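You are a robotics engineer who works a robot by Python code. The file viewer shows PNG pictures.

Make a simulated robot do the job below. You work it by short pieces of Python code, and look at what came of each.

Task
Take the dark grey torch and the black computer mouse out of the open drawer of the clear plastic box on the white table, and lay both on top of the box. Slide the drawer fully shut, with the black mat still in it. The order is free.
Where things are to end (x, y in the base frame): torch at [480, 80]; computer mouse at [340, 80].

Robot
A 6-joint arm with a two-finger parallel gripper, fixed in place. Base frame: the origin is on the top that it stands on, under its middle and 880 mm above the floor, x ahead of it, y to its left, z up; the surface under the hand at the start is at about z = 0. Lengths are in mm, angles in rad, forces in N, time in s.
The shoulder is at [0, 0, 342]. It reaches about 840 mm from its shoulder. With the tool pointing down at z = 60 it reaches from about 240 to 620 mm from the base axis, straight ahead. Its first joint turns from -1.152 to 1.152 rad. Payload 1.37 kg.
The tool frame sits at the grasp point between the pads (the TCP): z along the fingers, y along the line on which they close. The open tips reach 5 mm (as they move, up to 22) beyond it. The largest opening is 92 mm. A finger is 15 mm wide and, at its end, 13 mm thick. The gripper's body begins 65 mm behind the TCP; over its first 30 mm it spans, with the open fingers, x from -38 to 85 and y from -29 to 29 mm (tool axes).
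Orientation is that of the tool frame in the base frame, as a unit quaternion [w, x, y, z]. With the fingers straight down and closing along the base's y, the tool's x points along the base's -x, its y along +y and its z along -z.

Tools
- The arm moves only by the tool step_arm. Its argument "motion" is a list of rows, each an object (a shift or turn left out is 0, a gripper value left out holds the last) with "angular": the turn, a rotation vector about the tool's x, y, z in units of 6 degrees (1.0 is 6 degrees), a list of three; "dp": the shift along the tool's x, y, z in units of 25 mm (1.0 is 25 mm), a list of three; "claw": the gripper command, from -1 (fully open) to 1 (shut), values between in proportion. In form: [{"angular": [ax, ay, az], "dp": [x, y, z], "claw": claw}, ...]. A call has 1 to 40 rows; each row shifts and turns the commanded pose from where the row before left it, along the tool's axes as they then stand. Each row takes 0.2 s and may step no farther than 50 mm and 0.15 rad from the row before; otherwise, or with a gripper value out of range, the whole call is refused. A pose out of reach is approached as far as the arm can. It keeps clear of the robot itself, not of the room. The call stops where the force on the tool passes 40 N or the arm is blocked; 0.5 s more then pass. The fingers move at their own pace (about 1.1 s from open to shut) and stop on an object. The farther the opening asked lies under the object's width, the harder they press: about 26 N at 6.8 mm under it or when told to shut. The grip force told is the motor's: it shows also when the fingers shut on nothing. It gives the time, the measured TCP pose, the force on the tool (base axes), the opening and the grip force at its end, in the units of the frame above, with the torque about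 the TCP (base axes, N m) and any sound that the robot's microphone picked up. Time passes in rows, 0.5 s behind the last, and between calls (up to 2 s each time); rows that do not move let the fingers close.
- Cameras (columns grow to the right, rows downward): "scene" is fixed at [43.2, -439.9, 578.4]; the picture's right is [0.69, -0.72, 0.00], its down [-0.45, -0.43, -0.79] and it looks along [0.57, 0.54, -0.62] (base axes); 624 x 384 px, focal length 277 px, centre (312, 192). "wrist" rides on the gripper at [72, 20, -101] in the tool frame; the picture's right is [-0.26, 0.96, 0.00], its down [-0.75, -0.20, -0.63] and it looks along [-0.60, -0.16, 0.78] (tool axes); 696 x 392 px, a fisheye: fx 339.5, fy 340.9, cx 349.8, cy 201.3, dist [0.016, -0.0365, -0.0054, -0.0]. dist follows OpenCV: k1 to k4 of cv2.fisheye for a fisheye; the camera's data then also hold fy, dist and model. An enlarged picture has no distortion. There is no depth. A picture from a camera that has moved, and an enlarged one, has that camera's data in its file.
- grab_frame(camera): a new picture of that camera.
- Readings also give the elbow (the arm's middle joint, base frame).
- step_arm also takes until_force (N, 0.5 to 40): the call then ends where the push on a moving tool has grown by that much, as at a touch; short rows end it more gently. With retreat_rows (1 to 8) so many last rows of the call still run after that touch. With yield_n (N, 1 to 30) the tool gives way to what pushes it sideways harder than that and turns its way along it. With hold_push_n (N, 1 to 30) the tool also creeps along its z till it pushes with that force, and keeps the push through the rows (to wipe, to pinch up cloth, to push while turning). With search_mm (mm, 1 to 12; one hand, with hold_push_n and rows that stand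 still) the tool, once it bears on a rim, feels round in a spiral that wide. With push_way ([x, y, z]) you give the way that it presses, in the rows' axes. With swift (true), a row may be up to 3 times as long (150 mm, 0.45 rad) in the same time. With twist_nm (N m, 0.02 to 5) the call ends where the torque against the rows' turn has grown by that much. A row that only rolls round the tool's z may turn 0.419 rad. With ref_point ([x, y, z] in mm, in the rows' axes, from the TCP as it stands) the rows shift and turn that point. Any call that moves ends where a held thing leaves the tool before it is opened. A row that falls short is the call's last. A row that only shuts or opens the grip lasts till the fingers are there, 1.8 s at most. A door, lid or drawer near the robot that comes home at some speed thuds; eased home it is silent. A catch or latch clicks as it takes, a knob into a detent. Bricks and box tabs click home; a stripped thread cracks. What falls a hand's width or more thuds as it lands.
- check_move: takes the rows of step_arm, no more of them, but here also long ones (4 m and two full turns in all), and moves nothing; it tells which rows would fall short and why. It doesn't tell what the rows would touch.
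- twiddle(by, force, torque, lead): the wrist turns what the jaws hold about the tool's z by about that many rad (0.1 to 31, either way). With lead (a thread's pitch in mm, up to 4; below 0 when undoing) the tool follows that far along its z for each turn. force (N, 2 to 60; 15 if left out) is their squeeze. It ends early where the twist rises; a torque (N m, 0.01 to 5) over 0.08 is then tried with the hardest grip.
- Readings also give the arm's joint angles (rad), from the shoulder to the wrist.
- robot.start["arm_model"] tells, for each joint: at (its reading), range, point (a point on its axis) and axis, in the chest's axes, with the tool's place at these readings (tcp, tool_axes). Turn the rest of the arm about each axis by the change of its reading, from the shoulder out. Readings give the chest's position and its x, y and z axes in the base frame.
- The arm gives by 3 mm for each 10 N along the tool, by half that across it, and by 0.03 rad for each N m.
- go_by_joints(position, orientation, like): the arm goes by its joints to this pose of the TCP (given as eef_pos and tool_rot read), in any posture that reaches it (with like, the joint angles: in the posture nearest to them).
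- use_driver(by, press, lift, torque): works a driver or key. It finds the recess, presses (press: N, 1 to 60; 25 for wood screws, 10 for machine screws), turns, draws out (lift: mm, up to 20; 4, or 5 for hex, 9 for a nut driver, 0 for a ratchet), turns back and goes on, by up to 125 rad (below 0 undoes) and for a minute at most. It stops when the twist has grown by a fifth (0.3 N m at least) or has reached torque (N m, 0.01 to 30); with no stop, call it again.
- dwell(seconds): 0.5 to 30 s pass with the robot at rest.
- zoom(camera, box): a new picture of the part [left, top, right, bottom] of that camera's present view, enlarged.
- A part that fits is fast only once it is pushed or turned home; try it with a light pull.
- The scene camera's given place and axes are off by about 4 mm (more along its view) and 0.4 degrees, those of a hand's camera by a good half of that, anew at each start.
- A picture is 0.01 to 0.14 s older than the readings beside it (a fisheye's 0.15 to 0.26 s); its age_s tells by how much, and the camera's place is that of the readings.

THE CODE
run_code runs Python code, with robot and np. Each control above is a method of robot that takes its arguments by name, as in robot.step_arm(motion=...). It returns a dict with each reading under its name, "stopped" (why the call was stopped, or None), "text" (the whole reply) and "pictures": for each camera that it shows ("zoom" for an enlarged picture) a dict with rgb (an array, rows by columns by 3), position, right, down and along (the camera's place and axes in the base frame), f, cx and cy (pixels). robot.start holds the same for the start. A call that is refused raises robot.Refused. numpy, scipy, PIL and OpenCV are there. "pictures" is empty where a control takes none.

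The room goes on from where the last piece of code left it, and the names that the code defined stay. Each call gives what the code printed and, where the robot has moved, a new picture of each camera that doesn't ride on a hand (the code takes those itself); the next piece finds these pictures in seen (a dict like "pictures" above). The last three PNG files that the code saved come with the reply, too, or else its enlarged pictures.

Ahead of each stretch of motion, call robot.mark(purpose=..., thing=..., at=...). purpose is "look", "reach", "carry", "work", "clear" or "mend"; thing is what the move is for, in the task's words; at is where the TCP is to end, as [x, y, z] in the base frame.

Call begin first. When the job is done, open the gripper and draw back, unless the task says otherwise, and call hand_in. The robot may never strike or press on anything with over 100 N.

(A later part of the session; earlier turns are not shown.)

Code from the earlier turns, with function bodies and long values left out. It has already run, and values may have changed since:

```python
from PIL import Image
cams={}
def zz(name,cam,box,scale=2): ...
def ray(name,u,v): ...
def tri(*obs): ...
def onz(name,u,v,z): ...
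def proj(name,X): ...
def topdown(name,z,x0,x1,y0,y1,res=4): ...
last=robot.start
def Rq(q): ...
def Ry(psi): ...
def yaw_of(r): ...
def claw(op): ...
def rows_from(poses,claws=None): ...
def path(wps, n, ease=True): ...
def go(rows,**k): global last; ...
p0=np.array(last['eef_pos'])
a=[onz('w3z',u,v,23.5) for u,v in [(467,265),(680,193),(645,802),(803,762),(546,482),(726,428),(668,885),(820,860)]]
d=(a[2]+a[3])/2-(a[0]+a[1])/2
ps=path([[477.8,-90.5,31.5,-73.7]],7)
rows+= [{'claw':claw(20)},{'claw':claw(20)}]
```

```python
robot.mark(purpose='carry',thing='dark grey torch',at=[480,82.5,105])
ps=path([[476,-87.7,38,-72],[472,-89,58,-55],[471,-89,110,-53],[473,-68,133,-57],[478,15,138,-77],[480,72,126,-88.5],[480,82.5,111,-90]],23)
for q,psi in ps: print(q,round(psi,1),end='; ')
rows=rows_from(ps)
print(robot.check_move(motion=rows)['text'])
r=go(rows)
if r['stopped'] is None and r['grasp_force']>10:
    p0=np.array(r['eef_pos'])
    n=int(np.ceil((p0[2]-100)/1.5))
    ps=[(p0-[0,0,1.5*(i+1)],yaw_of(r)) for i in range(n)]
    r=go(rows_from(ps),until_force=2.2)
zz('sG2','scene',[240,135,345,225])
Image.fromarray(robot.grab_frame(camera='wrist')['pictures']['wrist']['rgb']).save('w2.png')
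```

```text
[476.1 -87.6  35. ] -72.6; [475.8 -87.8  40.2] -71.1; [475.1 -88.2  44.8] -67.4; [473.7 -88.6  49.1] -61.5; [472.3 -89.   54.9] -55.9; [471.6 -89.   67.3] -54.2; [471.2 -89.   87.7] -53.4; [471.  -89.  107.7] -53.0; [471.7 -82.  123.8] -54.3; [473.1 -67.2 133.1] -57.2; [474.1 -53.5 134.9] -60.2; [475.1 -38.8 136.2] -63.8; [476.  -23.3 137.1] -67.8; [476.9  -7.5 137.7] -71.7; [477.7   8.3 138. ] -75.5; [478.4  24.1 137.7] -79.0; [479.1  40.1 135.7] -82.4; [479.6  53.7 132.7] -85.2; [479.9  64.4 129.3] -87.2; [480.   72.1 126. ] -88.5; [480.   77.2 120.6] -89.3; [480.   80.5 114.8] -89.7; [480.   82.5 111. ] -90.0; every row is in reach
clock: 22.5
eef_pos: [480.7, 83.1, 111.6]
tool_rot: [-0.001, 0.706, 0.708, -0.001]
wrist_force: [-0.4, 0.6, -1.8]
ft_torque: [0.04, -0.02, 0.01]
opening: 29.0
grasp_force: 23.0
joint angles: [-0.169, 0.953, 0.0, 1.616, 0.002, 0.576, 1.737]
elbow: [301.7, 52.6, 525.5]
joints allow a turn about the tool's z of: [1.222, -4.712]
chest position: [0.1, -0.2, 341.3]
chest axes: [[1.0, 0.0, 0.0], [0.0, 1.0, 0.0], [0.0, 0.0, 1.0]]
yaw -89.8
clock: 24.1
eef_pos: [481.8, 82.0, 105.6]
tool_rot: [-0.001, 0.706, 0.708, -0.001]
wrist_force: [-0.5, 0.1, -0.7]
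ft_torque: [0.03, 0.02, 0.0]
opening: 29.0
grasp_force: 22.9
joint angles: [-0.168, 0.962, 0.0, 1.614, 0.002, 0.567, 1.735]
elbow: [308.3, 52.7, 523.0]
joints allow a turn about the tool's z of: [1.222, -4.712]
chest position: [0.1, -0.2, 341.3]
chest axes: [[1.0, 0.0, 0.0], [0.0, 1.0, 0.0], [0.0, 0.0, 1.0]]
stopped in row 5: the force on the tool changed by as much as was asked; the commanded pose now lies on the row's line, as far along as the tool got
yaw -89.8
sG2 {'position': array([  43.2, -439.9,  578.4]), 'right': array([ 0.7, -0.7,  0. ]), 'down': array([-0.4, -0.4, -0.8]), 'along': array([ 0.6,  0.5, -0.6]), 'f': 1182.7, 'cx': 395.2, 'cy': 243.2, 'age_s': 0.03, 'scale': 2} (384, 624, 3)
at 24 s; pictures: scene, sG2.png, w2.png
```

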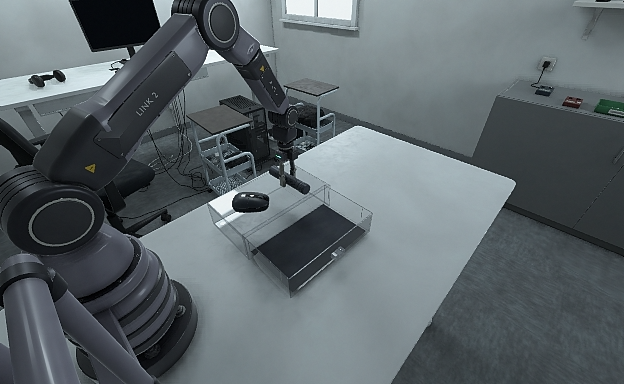

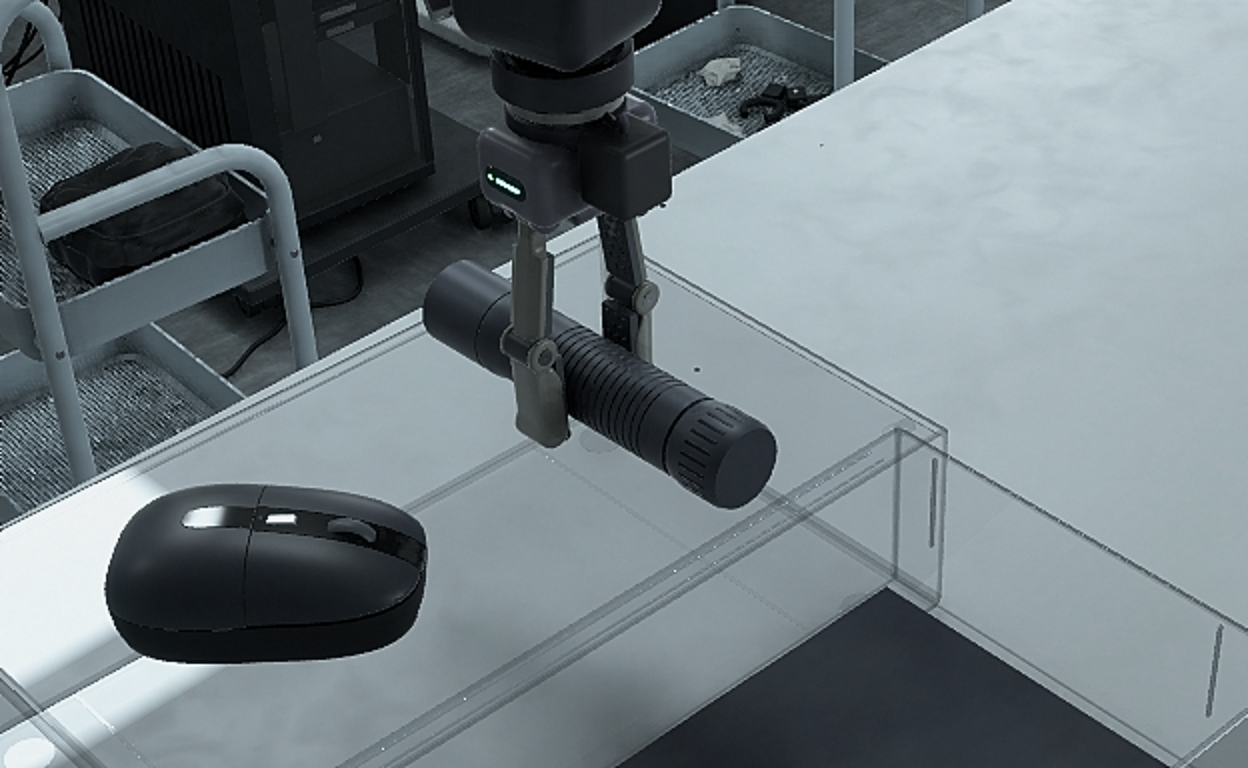

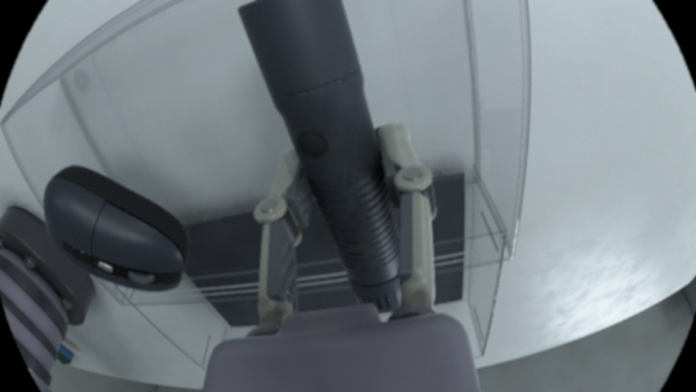

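```python
robot.mark(purpose='clear',thing='dark grey torch',at=[481.8,82,150])
zz('wt0','wrist',[200,0,520,320],1)
r=go([{'claw':claw(30)},{'claw':claw(36)},{'claw':claw(44)}])
zz('wt1','wrist',[200,0,520,320],1)
zz('sG2','scene',[240,135,345,225])
```

```text
wt0 {'position': array([499.4, 154.3, 209.3]), 'right': array([ 1. , -0.3, -0. ]), 'down': array([-0.2, -0.8,  0.6]), 'along': array([-0.2, -0.6, -0.8]), 'f': 587.8, 'cx': 320.8, 'cy': 451.6, 'age_s': 0.182, 'scale': 1} (696, 696, 3)
clock: 25.0
eef_pos: [481.4, 81.8, 105.5]
tool_rot: [-0.001, 0.708, 0.706, -0.001]
wrist_force: [-0.3, -0.9, 0.0]
mean force: [0.09, -0.08, 0.1]
ft_torque: [0.0, 0.0, -0.02]
opening: 44.4
grasp_force: 0.0
joint angles: [-0.168, 0.96, 0.0, 1.616, 0.002, 0.565, 1.738]
elbow: [308.3, 52.7, 523.0]
joints allow a turn about the tool's z of: [1.222, -4.712]
chest position: [0.1, -0.2, 341.3]
chest axes: [[1.0, 0.0, 0.0], [0.0, 1.0, 0.0], [0.0, 0.0, 1.0]]
yaw -90.2
wt1 {'position': array([499.9, 153.9, 207.3]), 'right': array([ 1. , -0.3, -0. ]), 'down': array([-0.2, -0.8,  0.6]), 'along': array([-0.2, -0.6, -0.8]), 'f': 587.8, 'cx': 320.8, 'cy': 451.6, 'age_s': 0.202, 'scale': 1} (696, 696, 3)
sG2 {'position': array([  43.2, -439.9,  578.4]), 'right': array([ 0.7, -0.7,  0. ]), 'down': array([-0.4, -0.4, -0.8]), 'along': array([ 0.6,  0.5, -0.6]), 'f': 1182.7, 'cx': 395.2, 'cy': 243.2, 'age_s': 0.016, 'scale': 2} (384, 624, 3)
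at 25 s; pictures: scene, wt0.png, wt1.png, sG2.png
```

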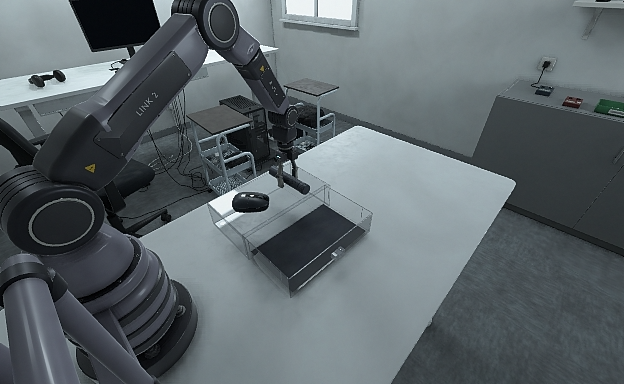

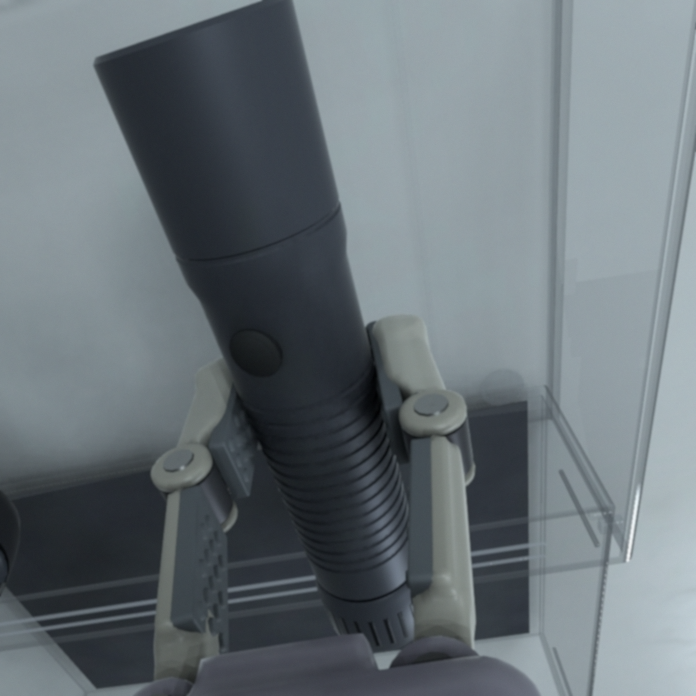

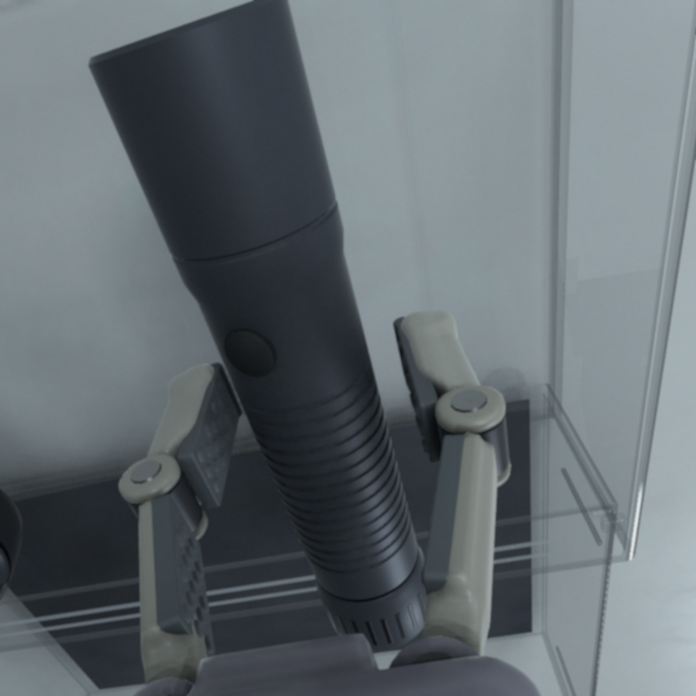

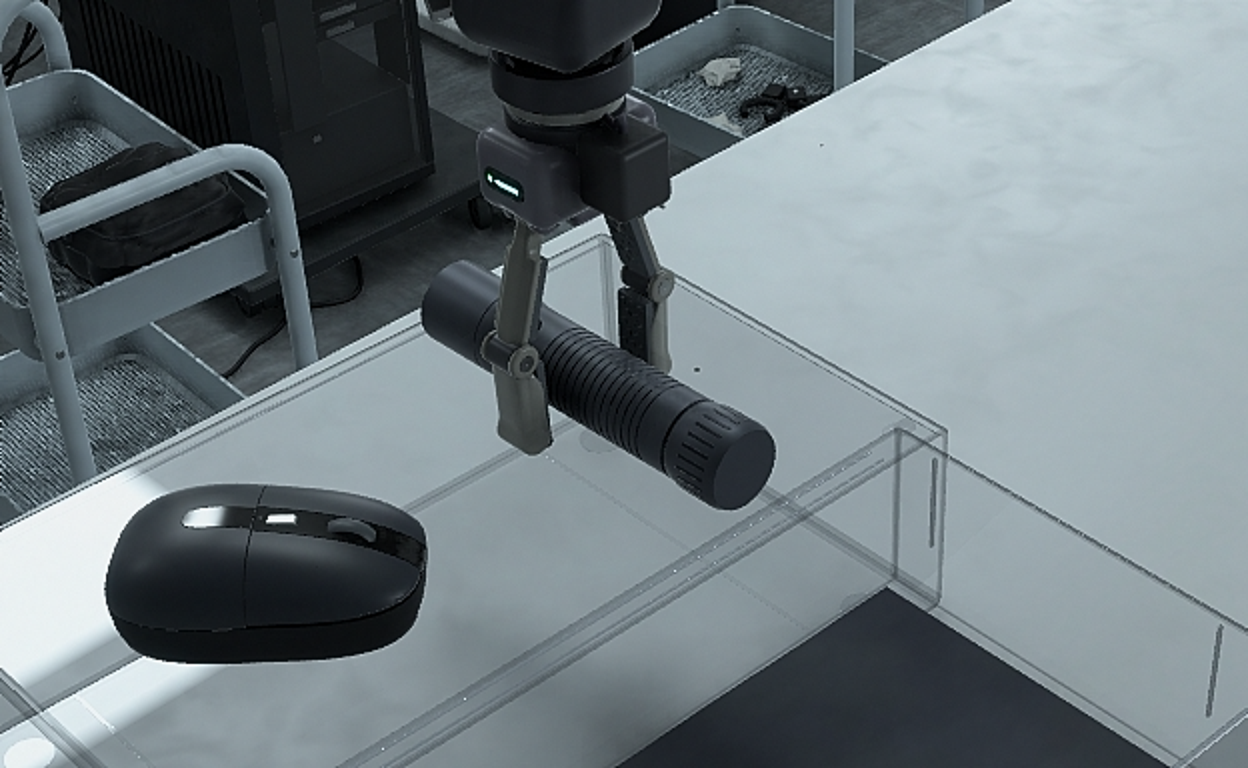

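```python
zz('wt2','wrist',[200,0,520,320],1)
print(np.abs(cams['wt2']['rgb'].astype(float)-cams['wt1']['rgb']).mean())
print('handle mid',*tri(('w2z',622,1098),('wB',315,660),('sC',678,403)))
print('handle mid',*tri(('w2z',622,1098),('sC',678,403)))
print('handle mid',*tri(('wB',315,660),('sC',678,403)))
print('handle near',*tri(('w2z',575,1079),('wB',283,587),('sC',618,450)))
print('handle far',*tri(('w2z',672,1117),('wB',355,725),('sC',733,352)))
for z in (44,46,48,50):
    print(z,[onz('sC',u,v,z) for u,v in [(570,405),(603,378),(668,426),(633,455)]], onz('sC',633,528,z-16))
print('box front top far', onz('wt1',630,560,81.5), 'drawer', onz('wt1',612,515,74))
print('torch ends', onz('wt1',190,28,97), onz('sG2',745,468,97))
```

```text
wt2 {'position': array([499.9, 153.9, 207.3]), 'right': array([ 1. , -0.3, -0. ]), 'down': array([-0.2, -0.8,  0.6]), 'along': array([-0.2, -0.6, -0.8]), 'f': 587.8, 'cx': 320.8, 'cy': 451.6, 'age_s': 0.202, 'scale': 1} (696, 696, 3)
1.6350560950367727
handle mid [ 403.3 -181.4   40.2] [2.1 2.5 3.8]
handle mid [ 405.4 -181.5   38.9] [2.6 2.6]
handle mid [ 403.  -181.9   42.8] [2.8 2.8]
handle near [ 391.  -180.3   40.3] [1.7 2.7 3.7]
handle far [ 415.9 -181.1   40.2] [1.8 2.9 3.9]
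44 [array([ 394.2, -172.5,   44. ]), array([ 401.2, -172.8,   44. ]), array([ 400.9, -185.1,   44. ]), array([ 393.5, -184.8,   44. ])] [ 393.9 -185.5   28. ]
46 [array([ 392.9, -173.5,   46. ]), array([ 399.8, -173.8,   46. ]), array([ 399.5, -186. ,   46. ]), array([ 392.2, -185.7,   46. ])] [ 392.6 -186.4   30. ]
48 [array([ 391.5, -174.5,   48. ]), array([ 398.5, -174.8,   48. ]), array([ 398.2, -187. ,   48. ]), array([ 390.9, -186.7,   48. ])] [ 391.4 -187.4   32. ]
50 [array([ 390.2, -175.6,   50. ]), array([ 397.1, -175.8,   50. ]), array([ 396.9, -187.9,   50. ]), array([ 389.6, -187.6,   50. ])] [ 390.1 -188.3   34. ]
box front top far [557.4 -12.2  81.5] drawer [554.2   1.9  74. ]
torch ends [479.  153.8  97. ] [485.2   1.8  97. ]
at 25 s; pictures: wt2.png
```

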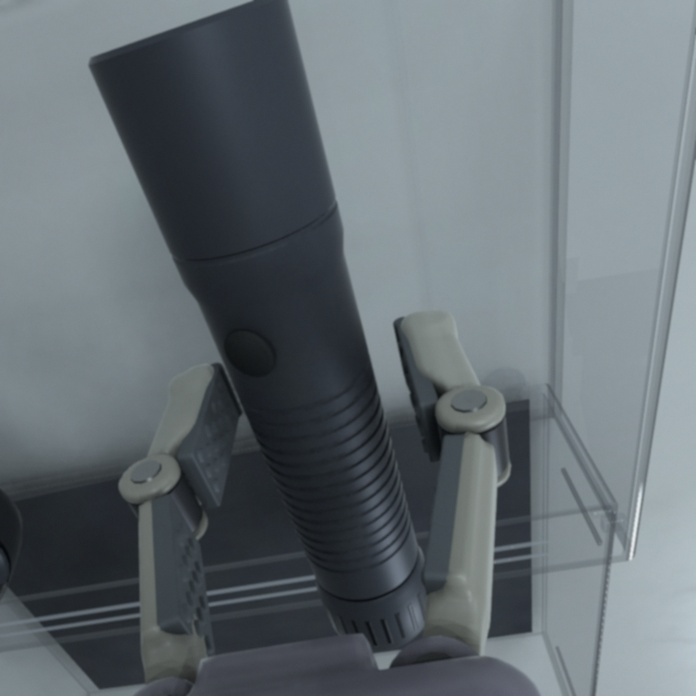

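```python
p0=np.array(last['eef_pos'])
ps=path([[p0[0],p0[1],136,-90.2],[p0[0]-2,p0[1]-12,152,-90.3],[440,-70,150,-91.2],[408,-190,122,-92.1],[402,-209,88,-92.2],[402,-208,51,-92.2]],19)
for q,psi in ps: print(q,round(psi,1),end='; ')
cl=[None]*5+[1.0]*14
rows=rows_from(ps,cl)
print(robot.check_move(motion=rows)['text'])
robot.mark(purpose='reach',thing='drawer handle',at=[402,-208,51])
r=go(rows)
zz('sG2','scene',[200,150,400,300])
zz('w4z','wrist',[200,0,520,320])
```

```text
[481.4  81.8 113.2] -90.2; [481.4  81.8 126.3] -90.2; [480.9  78.7 144.6] -90.2; [477.4  60.1 152. ] -90.4; [471.5  37.  151.8] -90.5; [463.9  10.8 151.6] -90.7; [455.6 -16.9 151.2] -90.9; [447.2 -44.8 150.6] -91.0; [439.6 -71.3 150. ] -91.2; [432.4 -98.3 148. ] -91.4; [ 425.1 -126.3  143.7] -91.6; [ 418.1 -153.3  137.3] -91.8; [ 411.8 -176.7  129. ] -92.0; [ 406.7 -194.2  118.5] -92.1; [ 402.7 -206.8   98.8] -92.2; [ 402.  -209.    81.3] -92.2; [ 402.  -208.8   67.6] -92.2; [ 402.  -208.4   57.3] -92.2; [ 402. -208.   51.] -92.2; every row is in reach
clock: 29.1
eef_pos: [401.3, -208.9, 52.0]
tool_rot: [0.0, 0.72, 0.694, 0.003]
wrist_force: [0.0, -0.2, 0.7]
ft_torque: [-0.02, 0.01, -0.01]
opening: 0.1
grasp_force: 21.4
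joint angles: [0.482, 1.035, 0.0, 1.744, 0.014, 0.363, 1.114]
elbow: [285.9, -150.2, 500.9]
joints allow a turn about the tool's z of: [1.92, -4.014]
chest position: [0.1, -0.2, 341.3]
chest axes: [[1.0, 0.0, 0.0], [0.0, 1.0, 0.0], [0.0, 0.0, 1.0]]
yaw -92.1
sG2 {'position': array([  43.2, -439.9,  578.4]), 'right': array([ 0.7, -0.7,  0. ]), 'down': array([-0.4, -0.4, -0.8]), 'along': array([ 0.6,  0.5, -0.6]), 'f': 709.6, 'cx': 342.7, 'cy': 107.5, 'age_s': 0.032, 'scale': 2} (384, 624, 3)
w4z {'position': array([ 422.9, -138.3,  154.6]), 'right': array([ 1. , -0.3,  0. ]), 'down': array([-0.2, -0.7,  0.6]), 'along': array([-0.2, -0.6, -0.8]), 'f': 587.8, 'cx': 320.8, 'cy': 451.6, 'age_s': 0.185, 'scale': 2} (696, 696, 3)
at 29 s; pictures: scene, sG2.png, w4z.png
```

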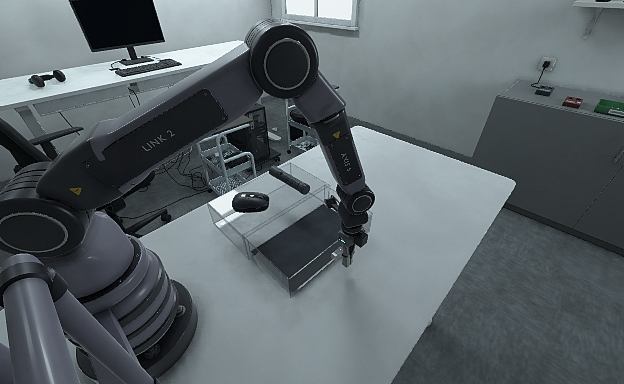

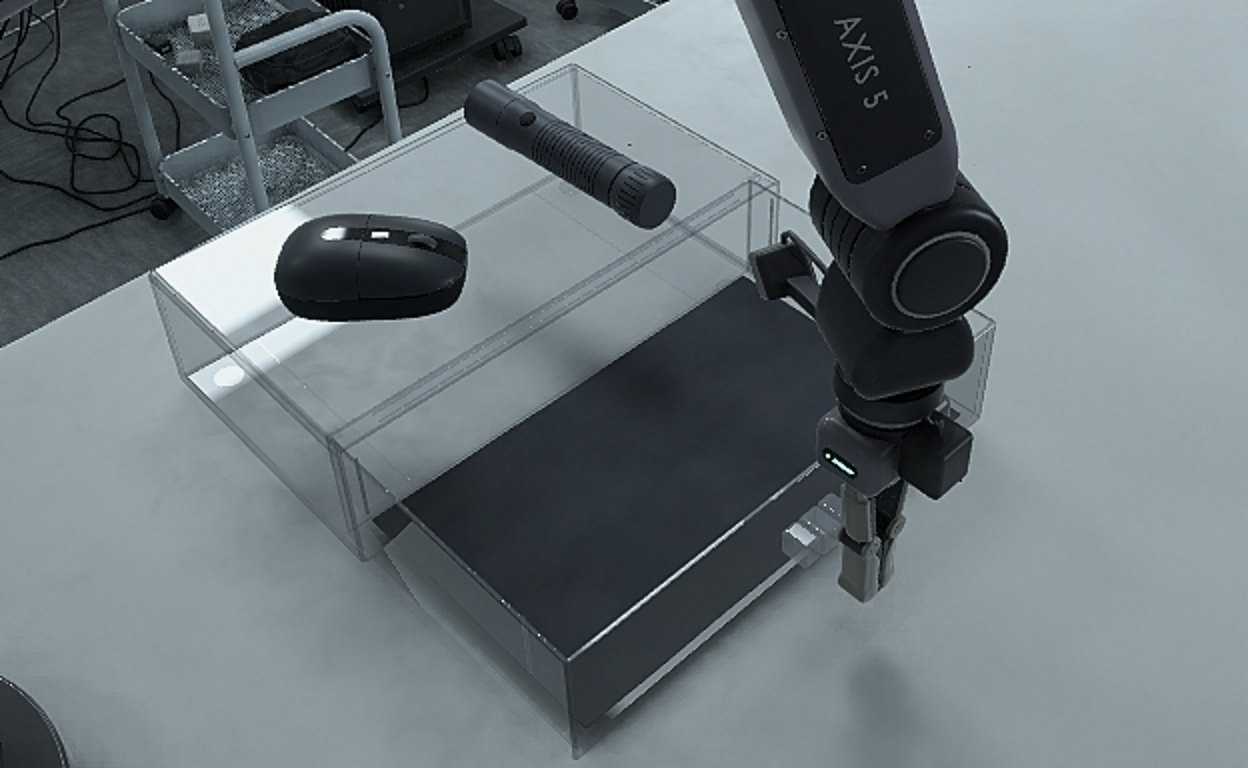

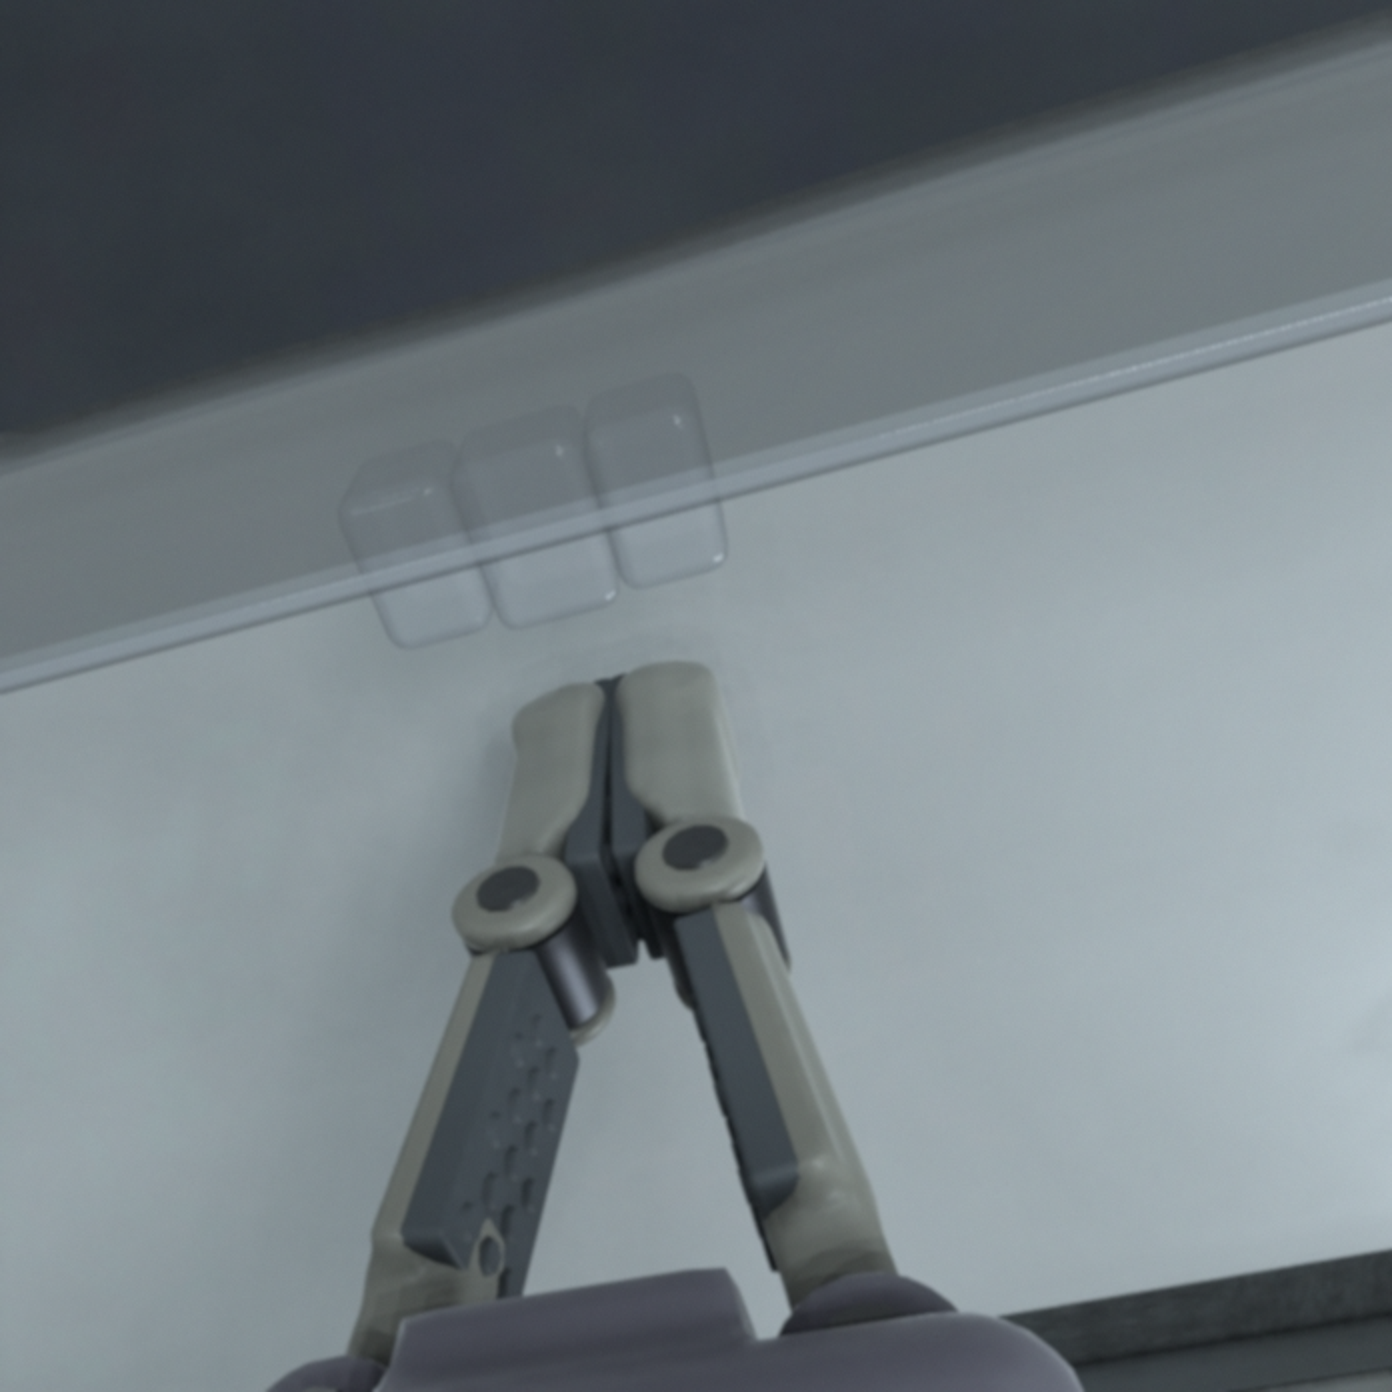

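```python
print('handle front',onz('w4z',565,613,48),'rim outer',onz('w4z',0,693,74),onz('w4z',1392,318,74))
print('torch tail',onz('sG2',657,205,97))
cams['ref']=zz('ref','scene',[200,150,340,270]) 
dirv=np.array([0.038,1,0]);dirv/=np.linalg.norm(dirv)
p0=np.array(last['eef_pos'])
robot.mark(purpose='work',thing='drawer',at=list(p0+dirv*170))
S=np.r_[np.arange(5,156,5)]
ps=[(p0+dirv*s,yaw_of(last)) for s in S]
rows=rows_from(ps)
print(len(rows),robot.check_move(motion=rows)['text'])
r=go(rows,until_force=4.5)
zz('sG2','scene',[200,150,340,270])
zz('w5z','wrist',[100,0,620,320])
```

```text
handle front [ 401.6 -182.6   48. ] rim outer [ 363.4 -165.    74. ] [ 463.  -168.7   74. ]
torch tail [484.2   1.8  97. ]
ref {'position': array([  43.2, -439.9,  578.4]), 'right': array([ 0.7, -0.7,  0. ]), 'down': array([-0.4, -0.4, -0.8]), 'along': array([ 0.6,  0.5, -0.6]), 'f': 887.0, 'cx': 446.4, 'cy': 134.4, 'age_s': 0.032, 'scale': 2} (384, 624, 3)
31 every row is in reach
clock: 35.8
eef_pos: [408.1, -54.5, 51.1]
tool_rot: [0.001, 0.72, 0.693, -0.002]
wrist_force: [0.9, -1.5, 0.5]
ft_torque: [-0.01, -0.01, 0.0]
opening: 0.1
grasp_force: 20.0
joint angles: [0.131, 0.993, 0.0, 1.916, -0.014, 0.234, 1.492]
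elbow: [315.1, -39.2, 513.5]
joints allow a turn about the tool's z of: [1.571, -4.538]
chest position: [0.1, -0.2, 341.3]
chest axes: [[1.0, 0.0, 0.0], [0.0, 1.0, 0.0], [0.0, 0.0, 1.0]]
yaw -92.2
sG2 {'position': array([  43.2, -439.9,  578.4]), 'right': array([ 0.7, -0.7,  0. ]), 'down': array([-0.4, -0.4, -0.8]), 'along': array([ 0.6,  0.5, -0.6]), 'f': 887.0, 'cx': 446.4, 'cy': 134.4, 'age_s': 0.036, 'scale': 2} (384, 624, 3)
w5z {'position': array([429. ,  17.6, 152.9]), 'right': array([ 1. , -0.3,  0. ]), 'down': array([-0.2, -0.7,  0.6]), 'along': array([-0.2, -0.6, -0.8]), 'f': 286.2, 'cx': 321.0, 'cy': 417.6, 'age_s': 0.189, 'scale': 2} (696, 696, 3)
at 36 s; pictures: scene, ref.png, sG2.png, w5z.png
```

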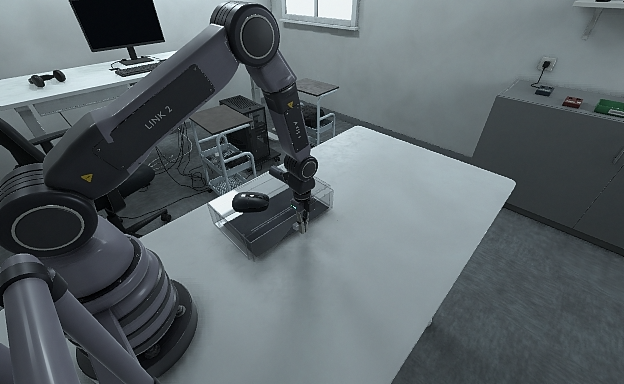

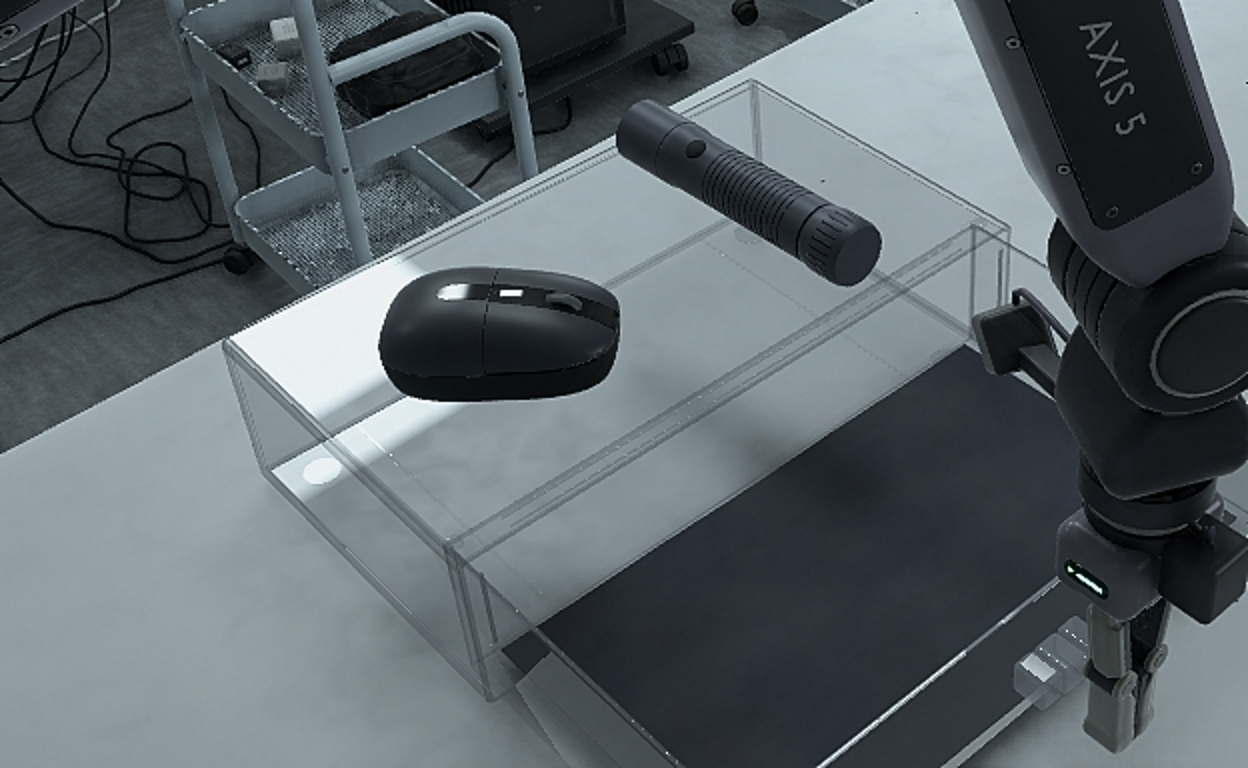

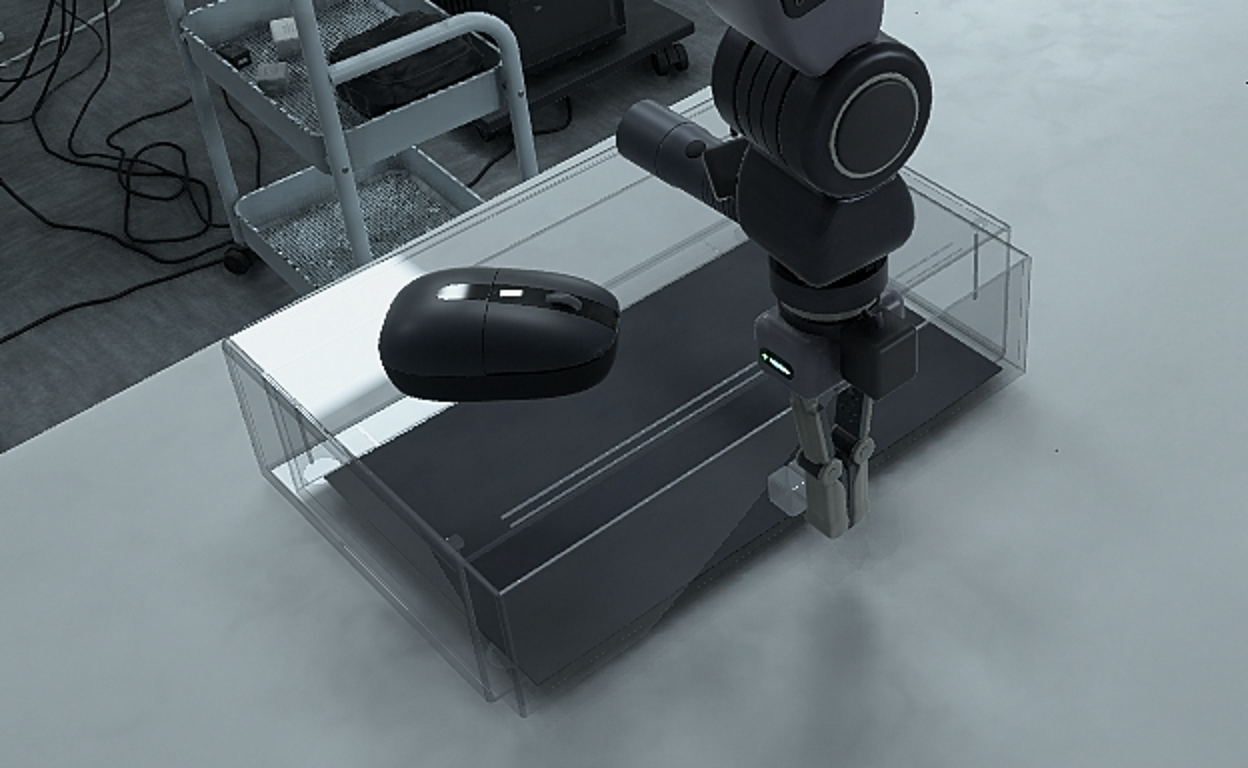

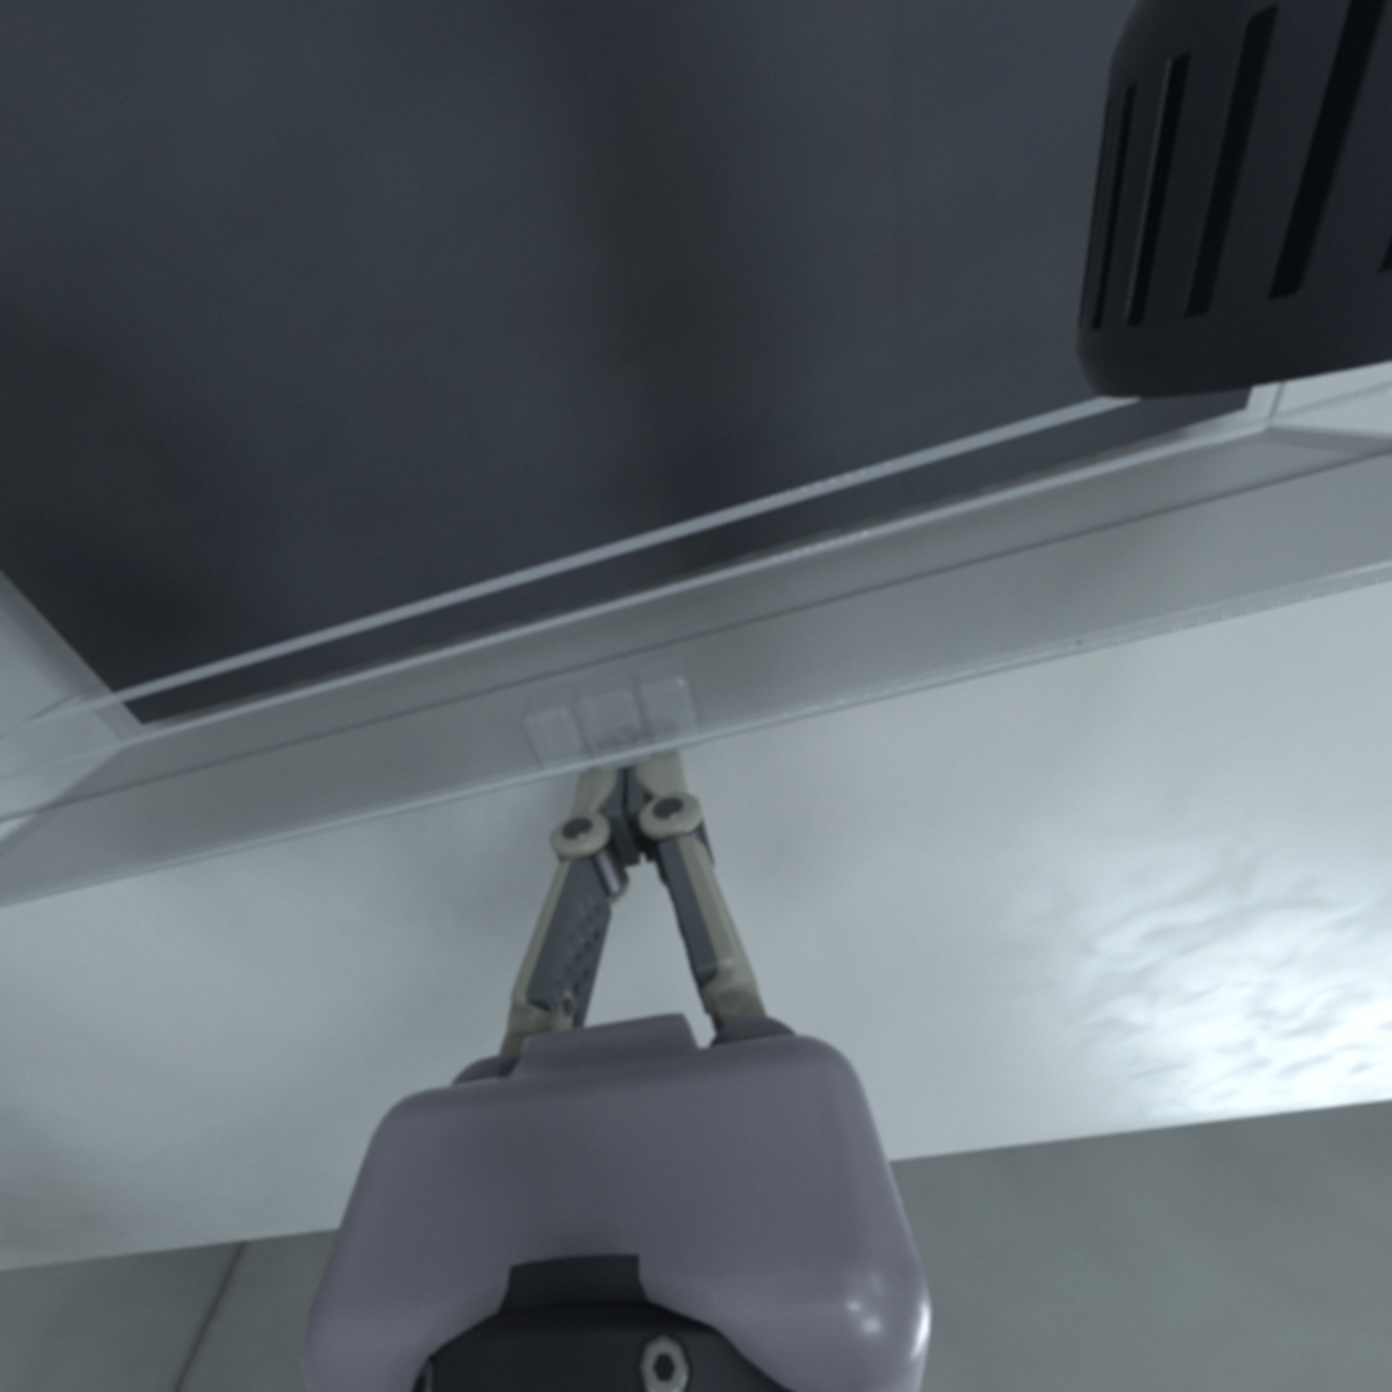

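```python
print('box edge',onz('w5z',620,657,81),'drawer rim',onz('w5z',620,764,74))
print('scene: box bottom corner',onz('sG2',490,700,0),'drawer bottom corner',onz('sG2',526,716,3), 'top', onz('sG2',501,594,74),onz('sG2',1031,258,74),onz('sG2',1011,228,81))
p0=np.array(last['eef_pos'])
S=np.r_[4,8,11.5,14,np.arange(15.5,27,1.2)]
ps=[(p0+dirv*s,yaw_of(last)) for s in S]
r=go(rows_from(ps),until_force=3.0)
print('moved',(np.array(r['eef_pos'])-p0)@dirv)
zz('sG3','scene',[200,150,340,270])
zz('w6z','wrist',[100,0,620,320])
```

```text
box edge [417.8  -8.7  81. ] drawer rim [411. -28.  74.]
scene: box bottom corner [261.7  -7.4   0. ] drawer bottom corner [265.7 -26.4   3. ] top [266.  -25.5  74. ] [559.9 -36.6  74. ] [563.9 -20.6  81. ]
clock: 38.2
eef_pos: [407.8, -34.9, 51.8]
tool_rot: [0.0, 0.72, 0.694, 0.003]
wrist_force: [-0.9, -0.3, -0.4]
ft_torque: [0.03, -0.02, 0.02]
opening: 0.1
grasp_force: 21.2
joint angles: [0.087, 0.991, 0.0, 1.925, 0.016, 0.222, 1.506]
elbow: [315.1, -27.8, 513.4]
joints allow a turn about the tool's z of: [1.396, -4.538]
chest position: [0.1, -0.2, 341.3]
chest axes: [[1.0, 0.0, 0.0], [0.0, 1.0, 0.0], [0.0, 0.0, 1.0]]
stopped in row 10: the force on the tool changed by as much as was asked; the commanded pose now lies on the row's line, as far along as the tool got
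yaw -92.1
moved 19.57447232922764
sG3 {'position': array([  43.2, -439.9,  578.4]), 'right': array([ 0.7, -0.7,  0. ]), 'down': array([-0.4, -0.4, -0.8]), 'along': array([ 0.6,  0.5, -0.6]), 'f': 887.0, 'cx': 446.4, 'cy': 134.4, 'age_s': 0.037, 'scale': 2} (384, 624, 3)
w6z {'position': array([429.4,  36.1, 153.6]), 'right': array([ 1. , -0.3,  0. ]), 'down': array([-0.2, -0.7,  0.6]), 'along': array([-0.2, -0.6, -0.8]), 'f': 286.2, 'cx': 321.0, 'cy': 417.6, 'age_s': 0.19, 'scale': 2} (696, 696, 3)
at 38 s; pictures: scene, sG3.png, w6z.png
```

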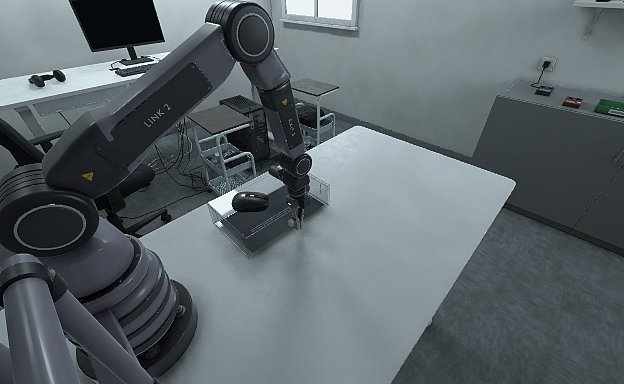

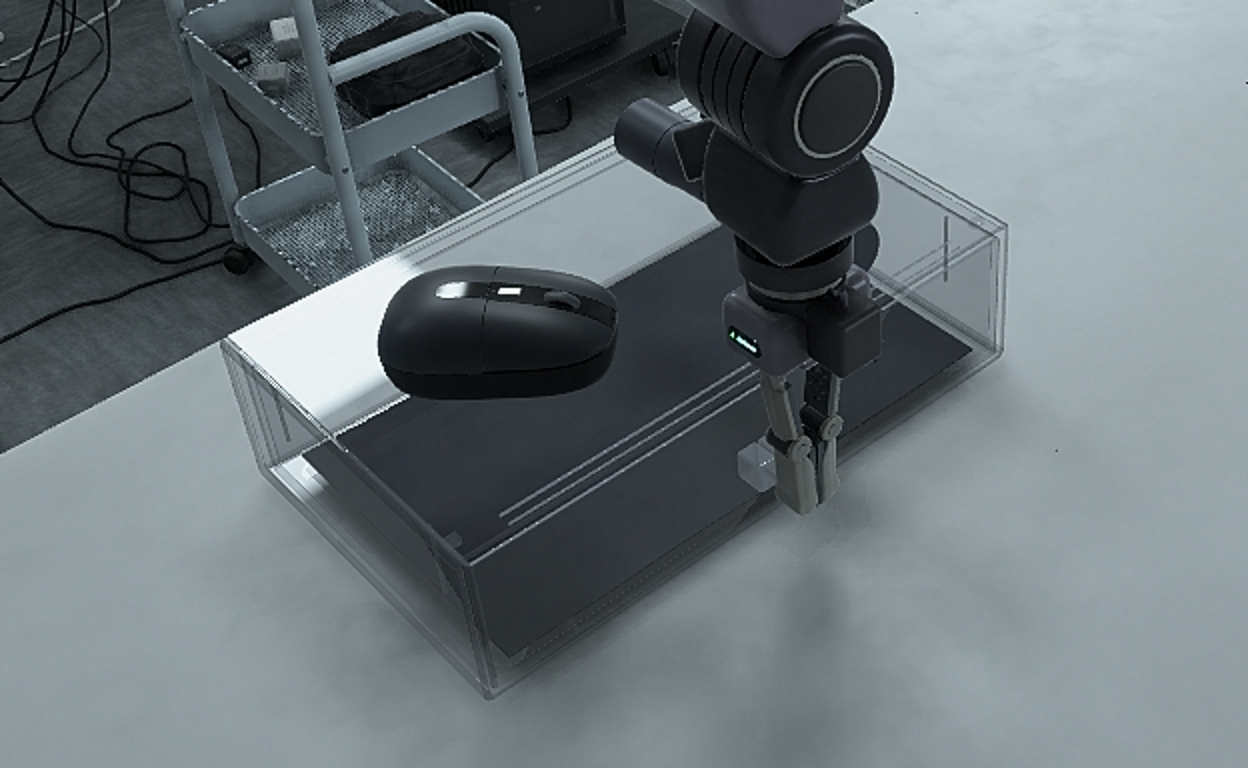

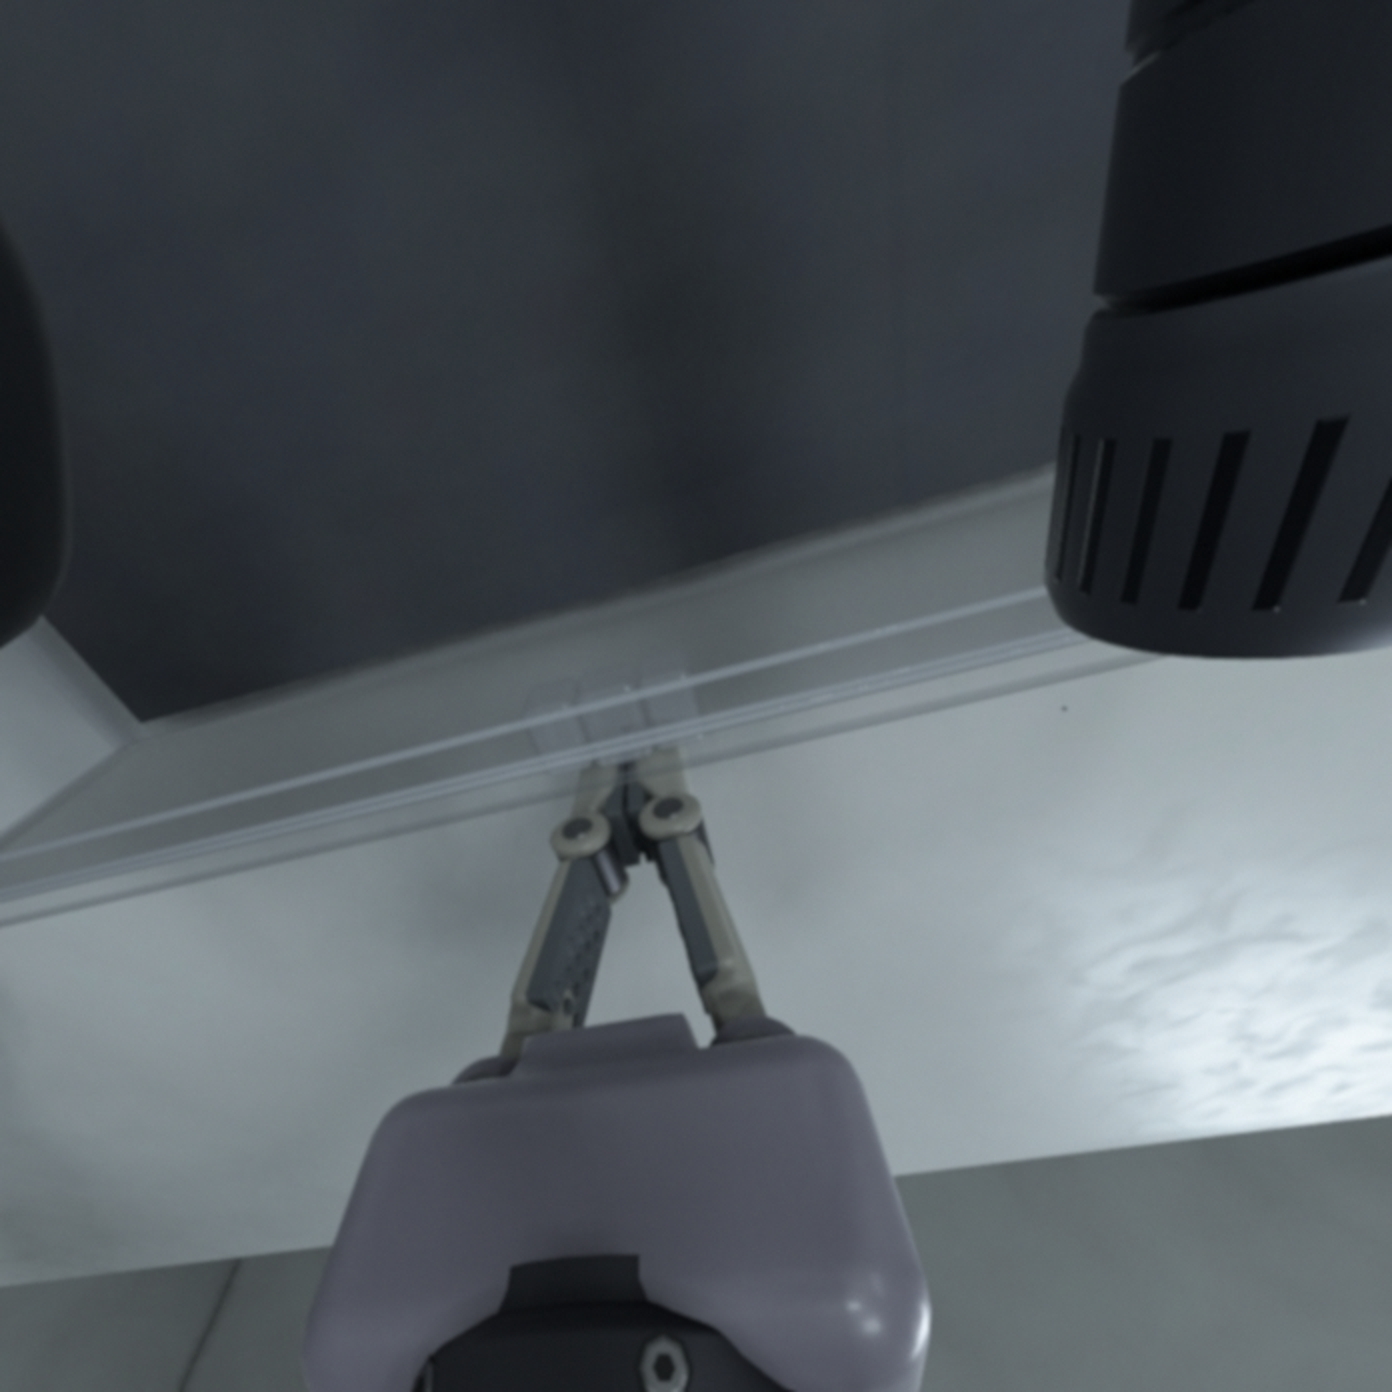

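```python
p0=np.array(last['eef_pos'])
robot.mark(purpose='clear',thing='drawer',at=[405,-125,220])
ps=path([[p0[0]-0.8,p0[1]-22,p0[2]+4,-92.1],[406,-95,110,-92.1],[405,-125,220,-92.1]],9)
r=go(rows_from(ps,[None,None]+[-1.0]*7))
zz('f1','scene',[200,150,340,270])
zz('f2','scene',[232,222,272,266])
zz('f3','scene',[305,172,345,216])
```

```text
clock: 40.4
eef_pos: [406.4, -124.0, 220.1]
tool_rot: [0.001, 0.719, 0.695, -0.002]
wrist_force: [0.5, -0.2, 0.2]
ft_torque: [-0.02, 0.04, 0.0]
opening: 91.7
grasp_force: 0.1
joint angles: [0.297, 0.607, 0.0, 1.88, -0.003, 0.656, 1.311]
elbow: [217.7, -66.4, 620.2]
joints allow a turn about the tool's z of: [1.571, -4.189]
chest position: [0.1, -0.2, 341.3]
chest axes: [[1.0, 0.0, 0.0], [0.0, 1.0, 0.0], [0.0, 0.0, 1.0]]
yaw -91.9
f1 {'position': array([  43.2, -439.9,  578.4]), 'right': array([ 0.7, -0.7,  0. ]), 'down': array([-0.4, -0.4, -0.8]), 'along': array([ 0.6,  0.5, -0.6]), 'f': 887.0, 'cx': 446.4, 'cy': 134.4, 'age_s': 0.034, 'scale': 2} (384, 624, 3)
f2 {'position': array([  43.2, -439.9,  578.4]), 'right': array([ 0.7, -0.7,  0. ]), 'down': array([-0.4, -0.4, -0.8]), 'along': array([ 0.6,  0.5, -0.6]), 'f': 2419.2, 'cx': 835.6, 'cy': -261.8, 'age_s': 0.034, 'scale': 2} (384, 624, 3)
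f3 {'position': array([  43.2, -439.9,  578.4]), 'right': array([ 0.7, -0.7,  0. ]), 'down': array([-0.4, -0.4, -0.8]), 'along': array([ 0.6,  0.5, -0.6]), 'f': 2419.2, 'cx': 198.5, 'cy': 174.5, 'age_s': 0.034, 'scale': 2} (384, 624, 3)
at 40 s; pictures: scene, f1.png, f2.png, f3.png
```

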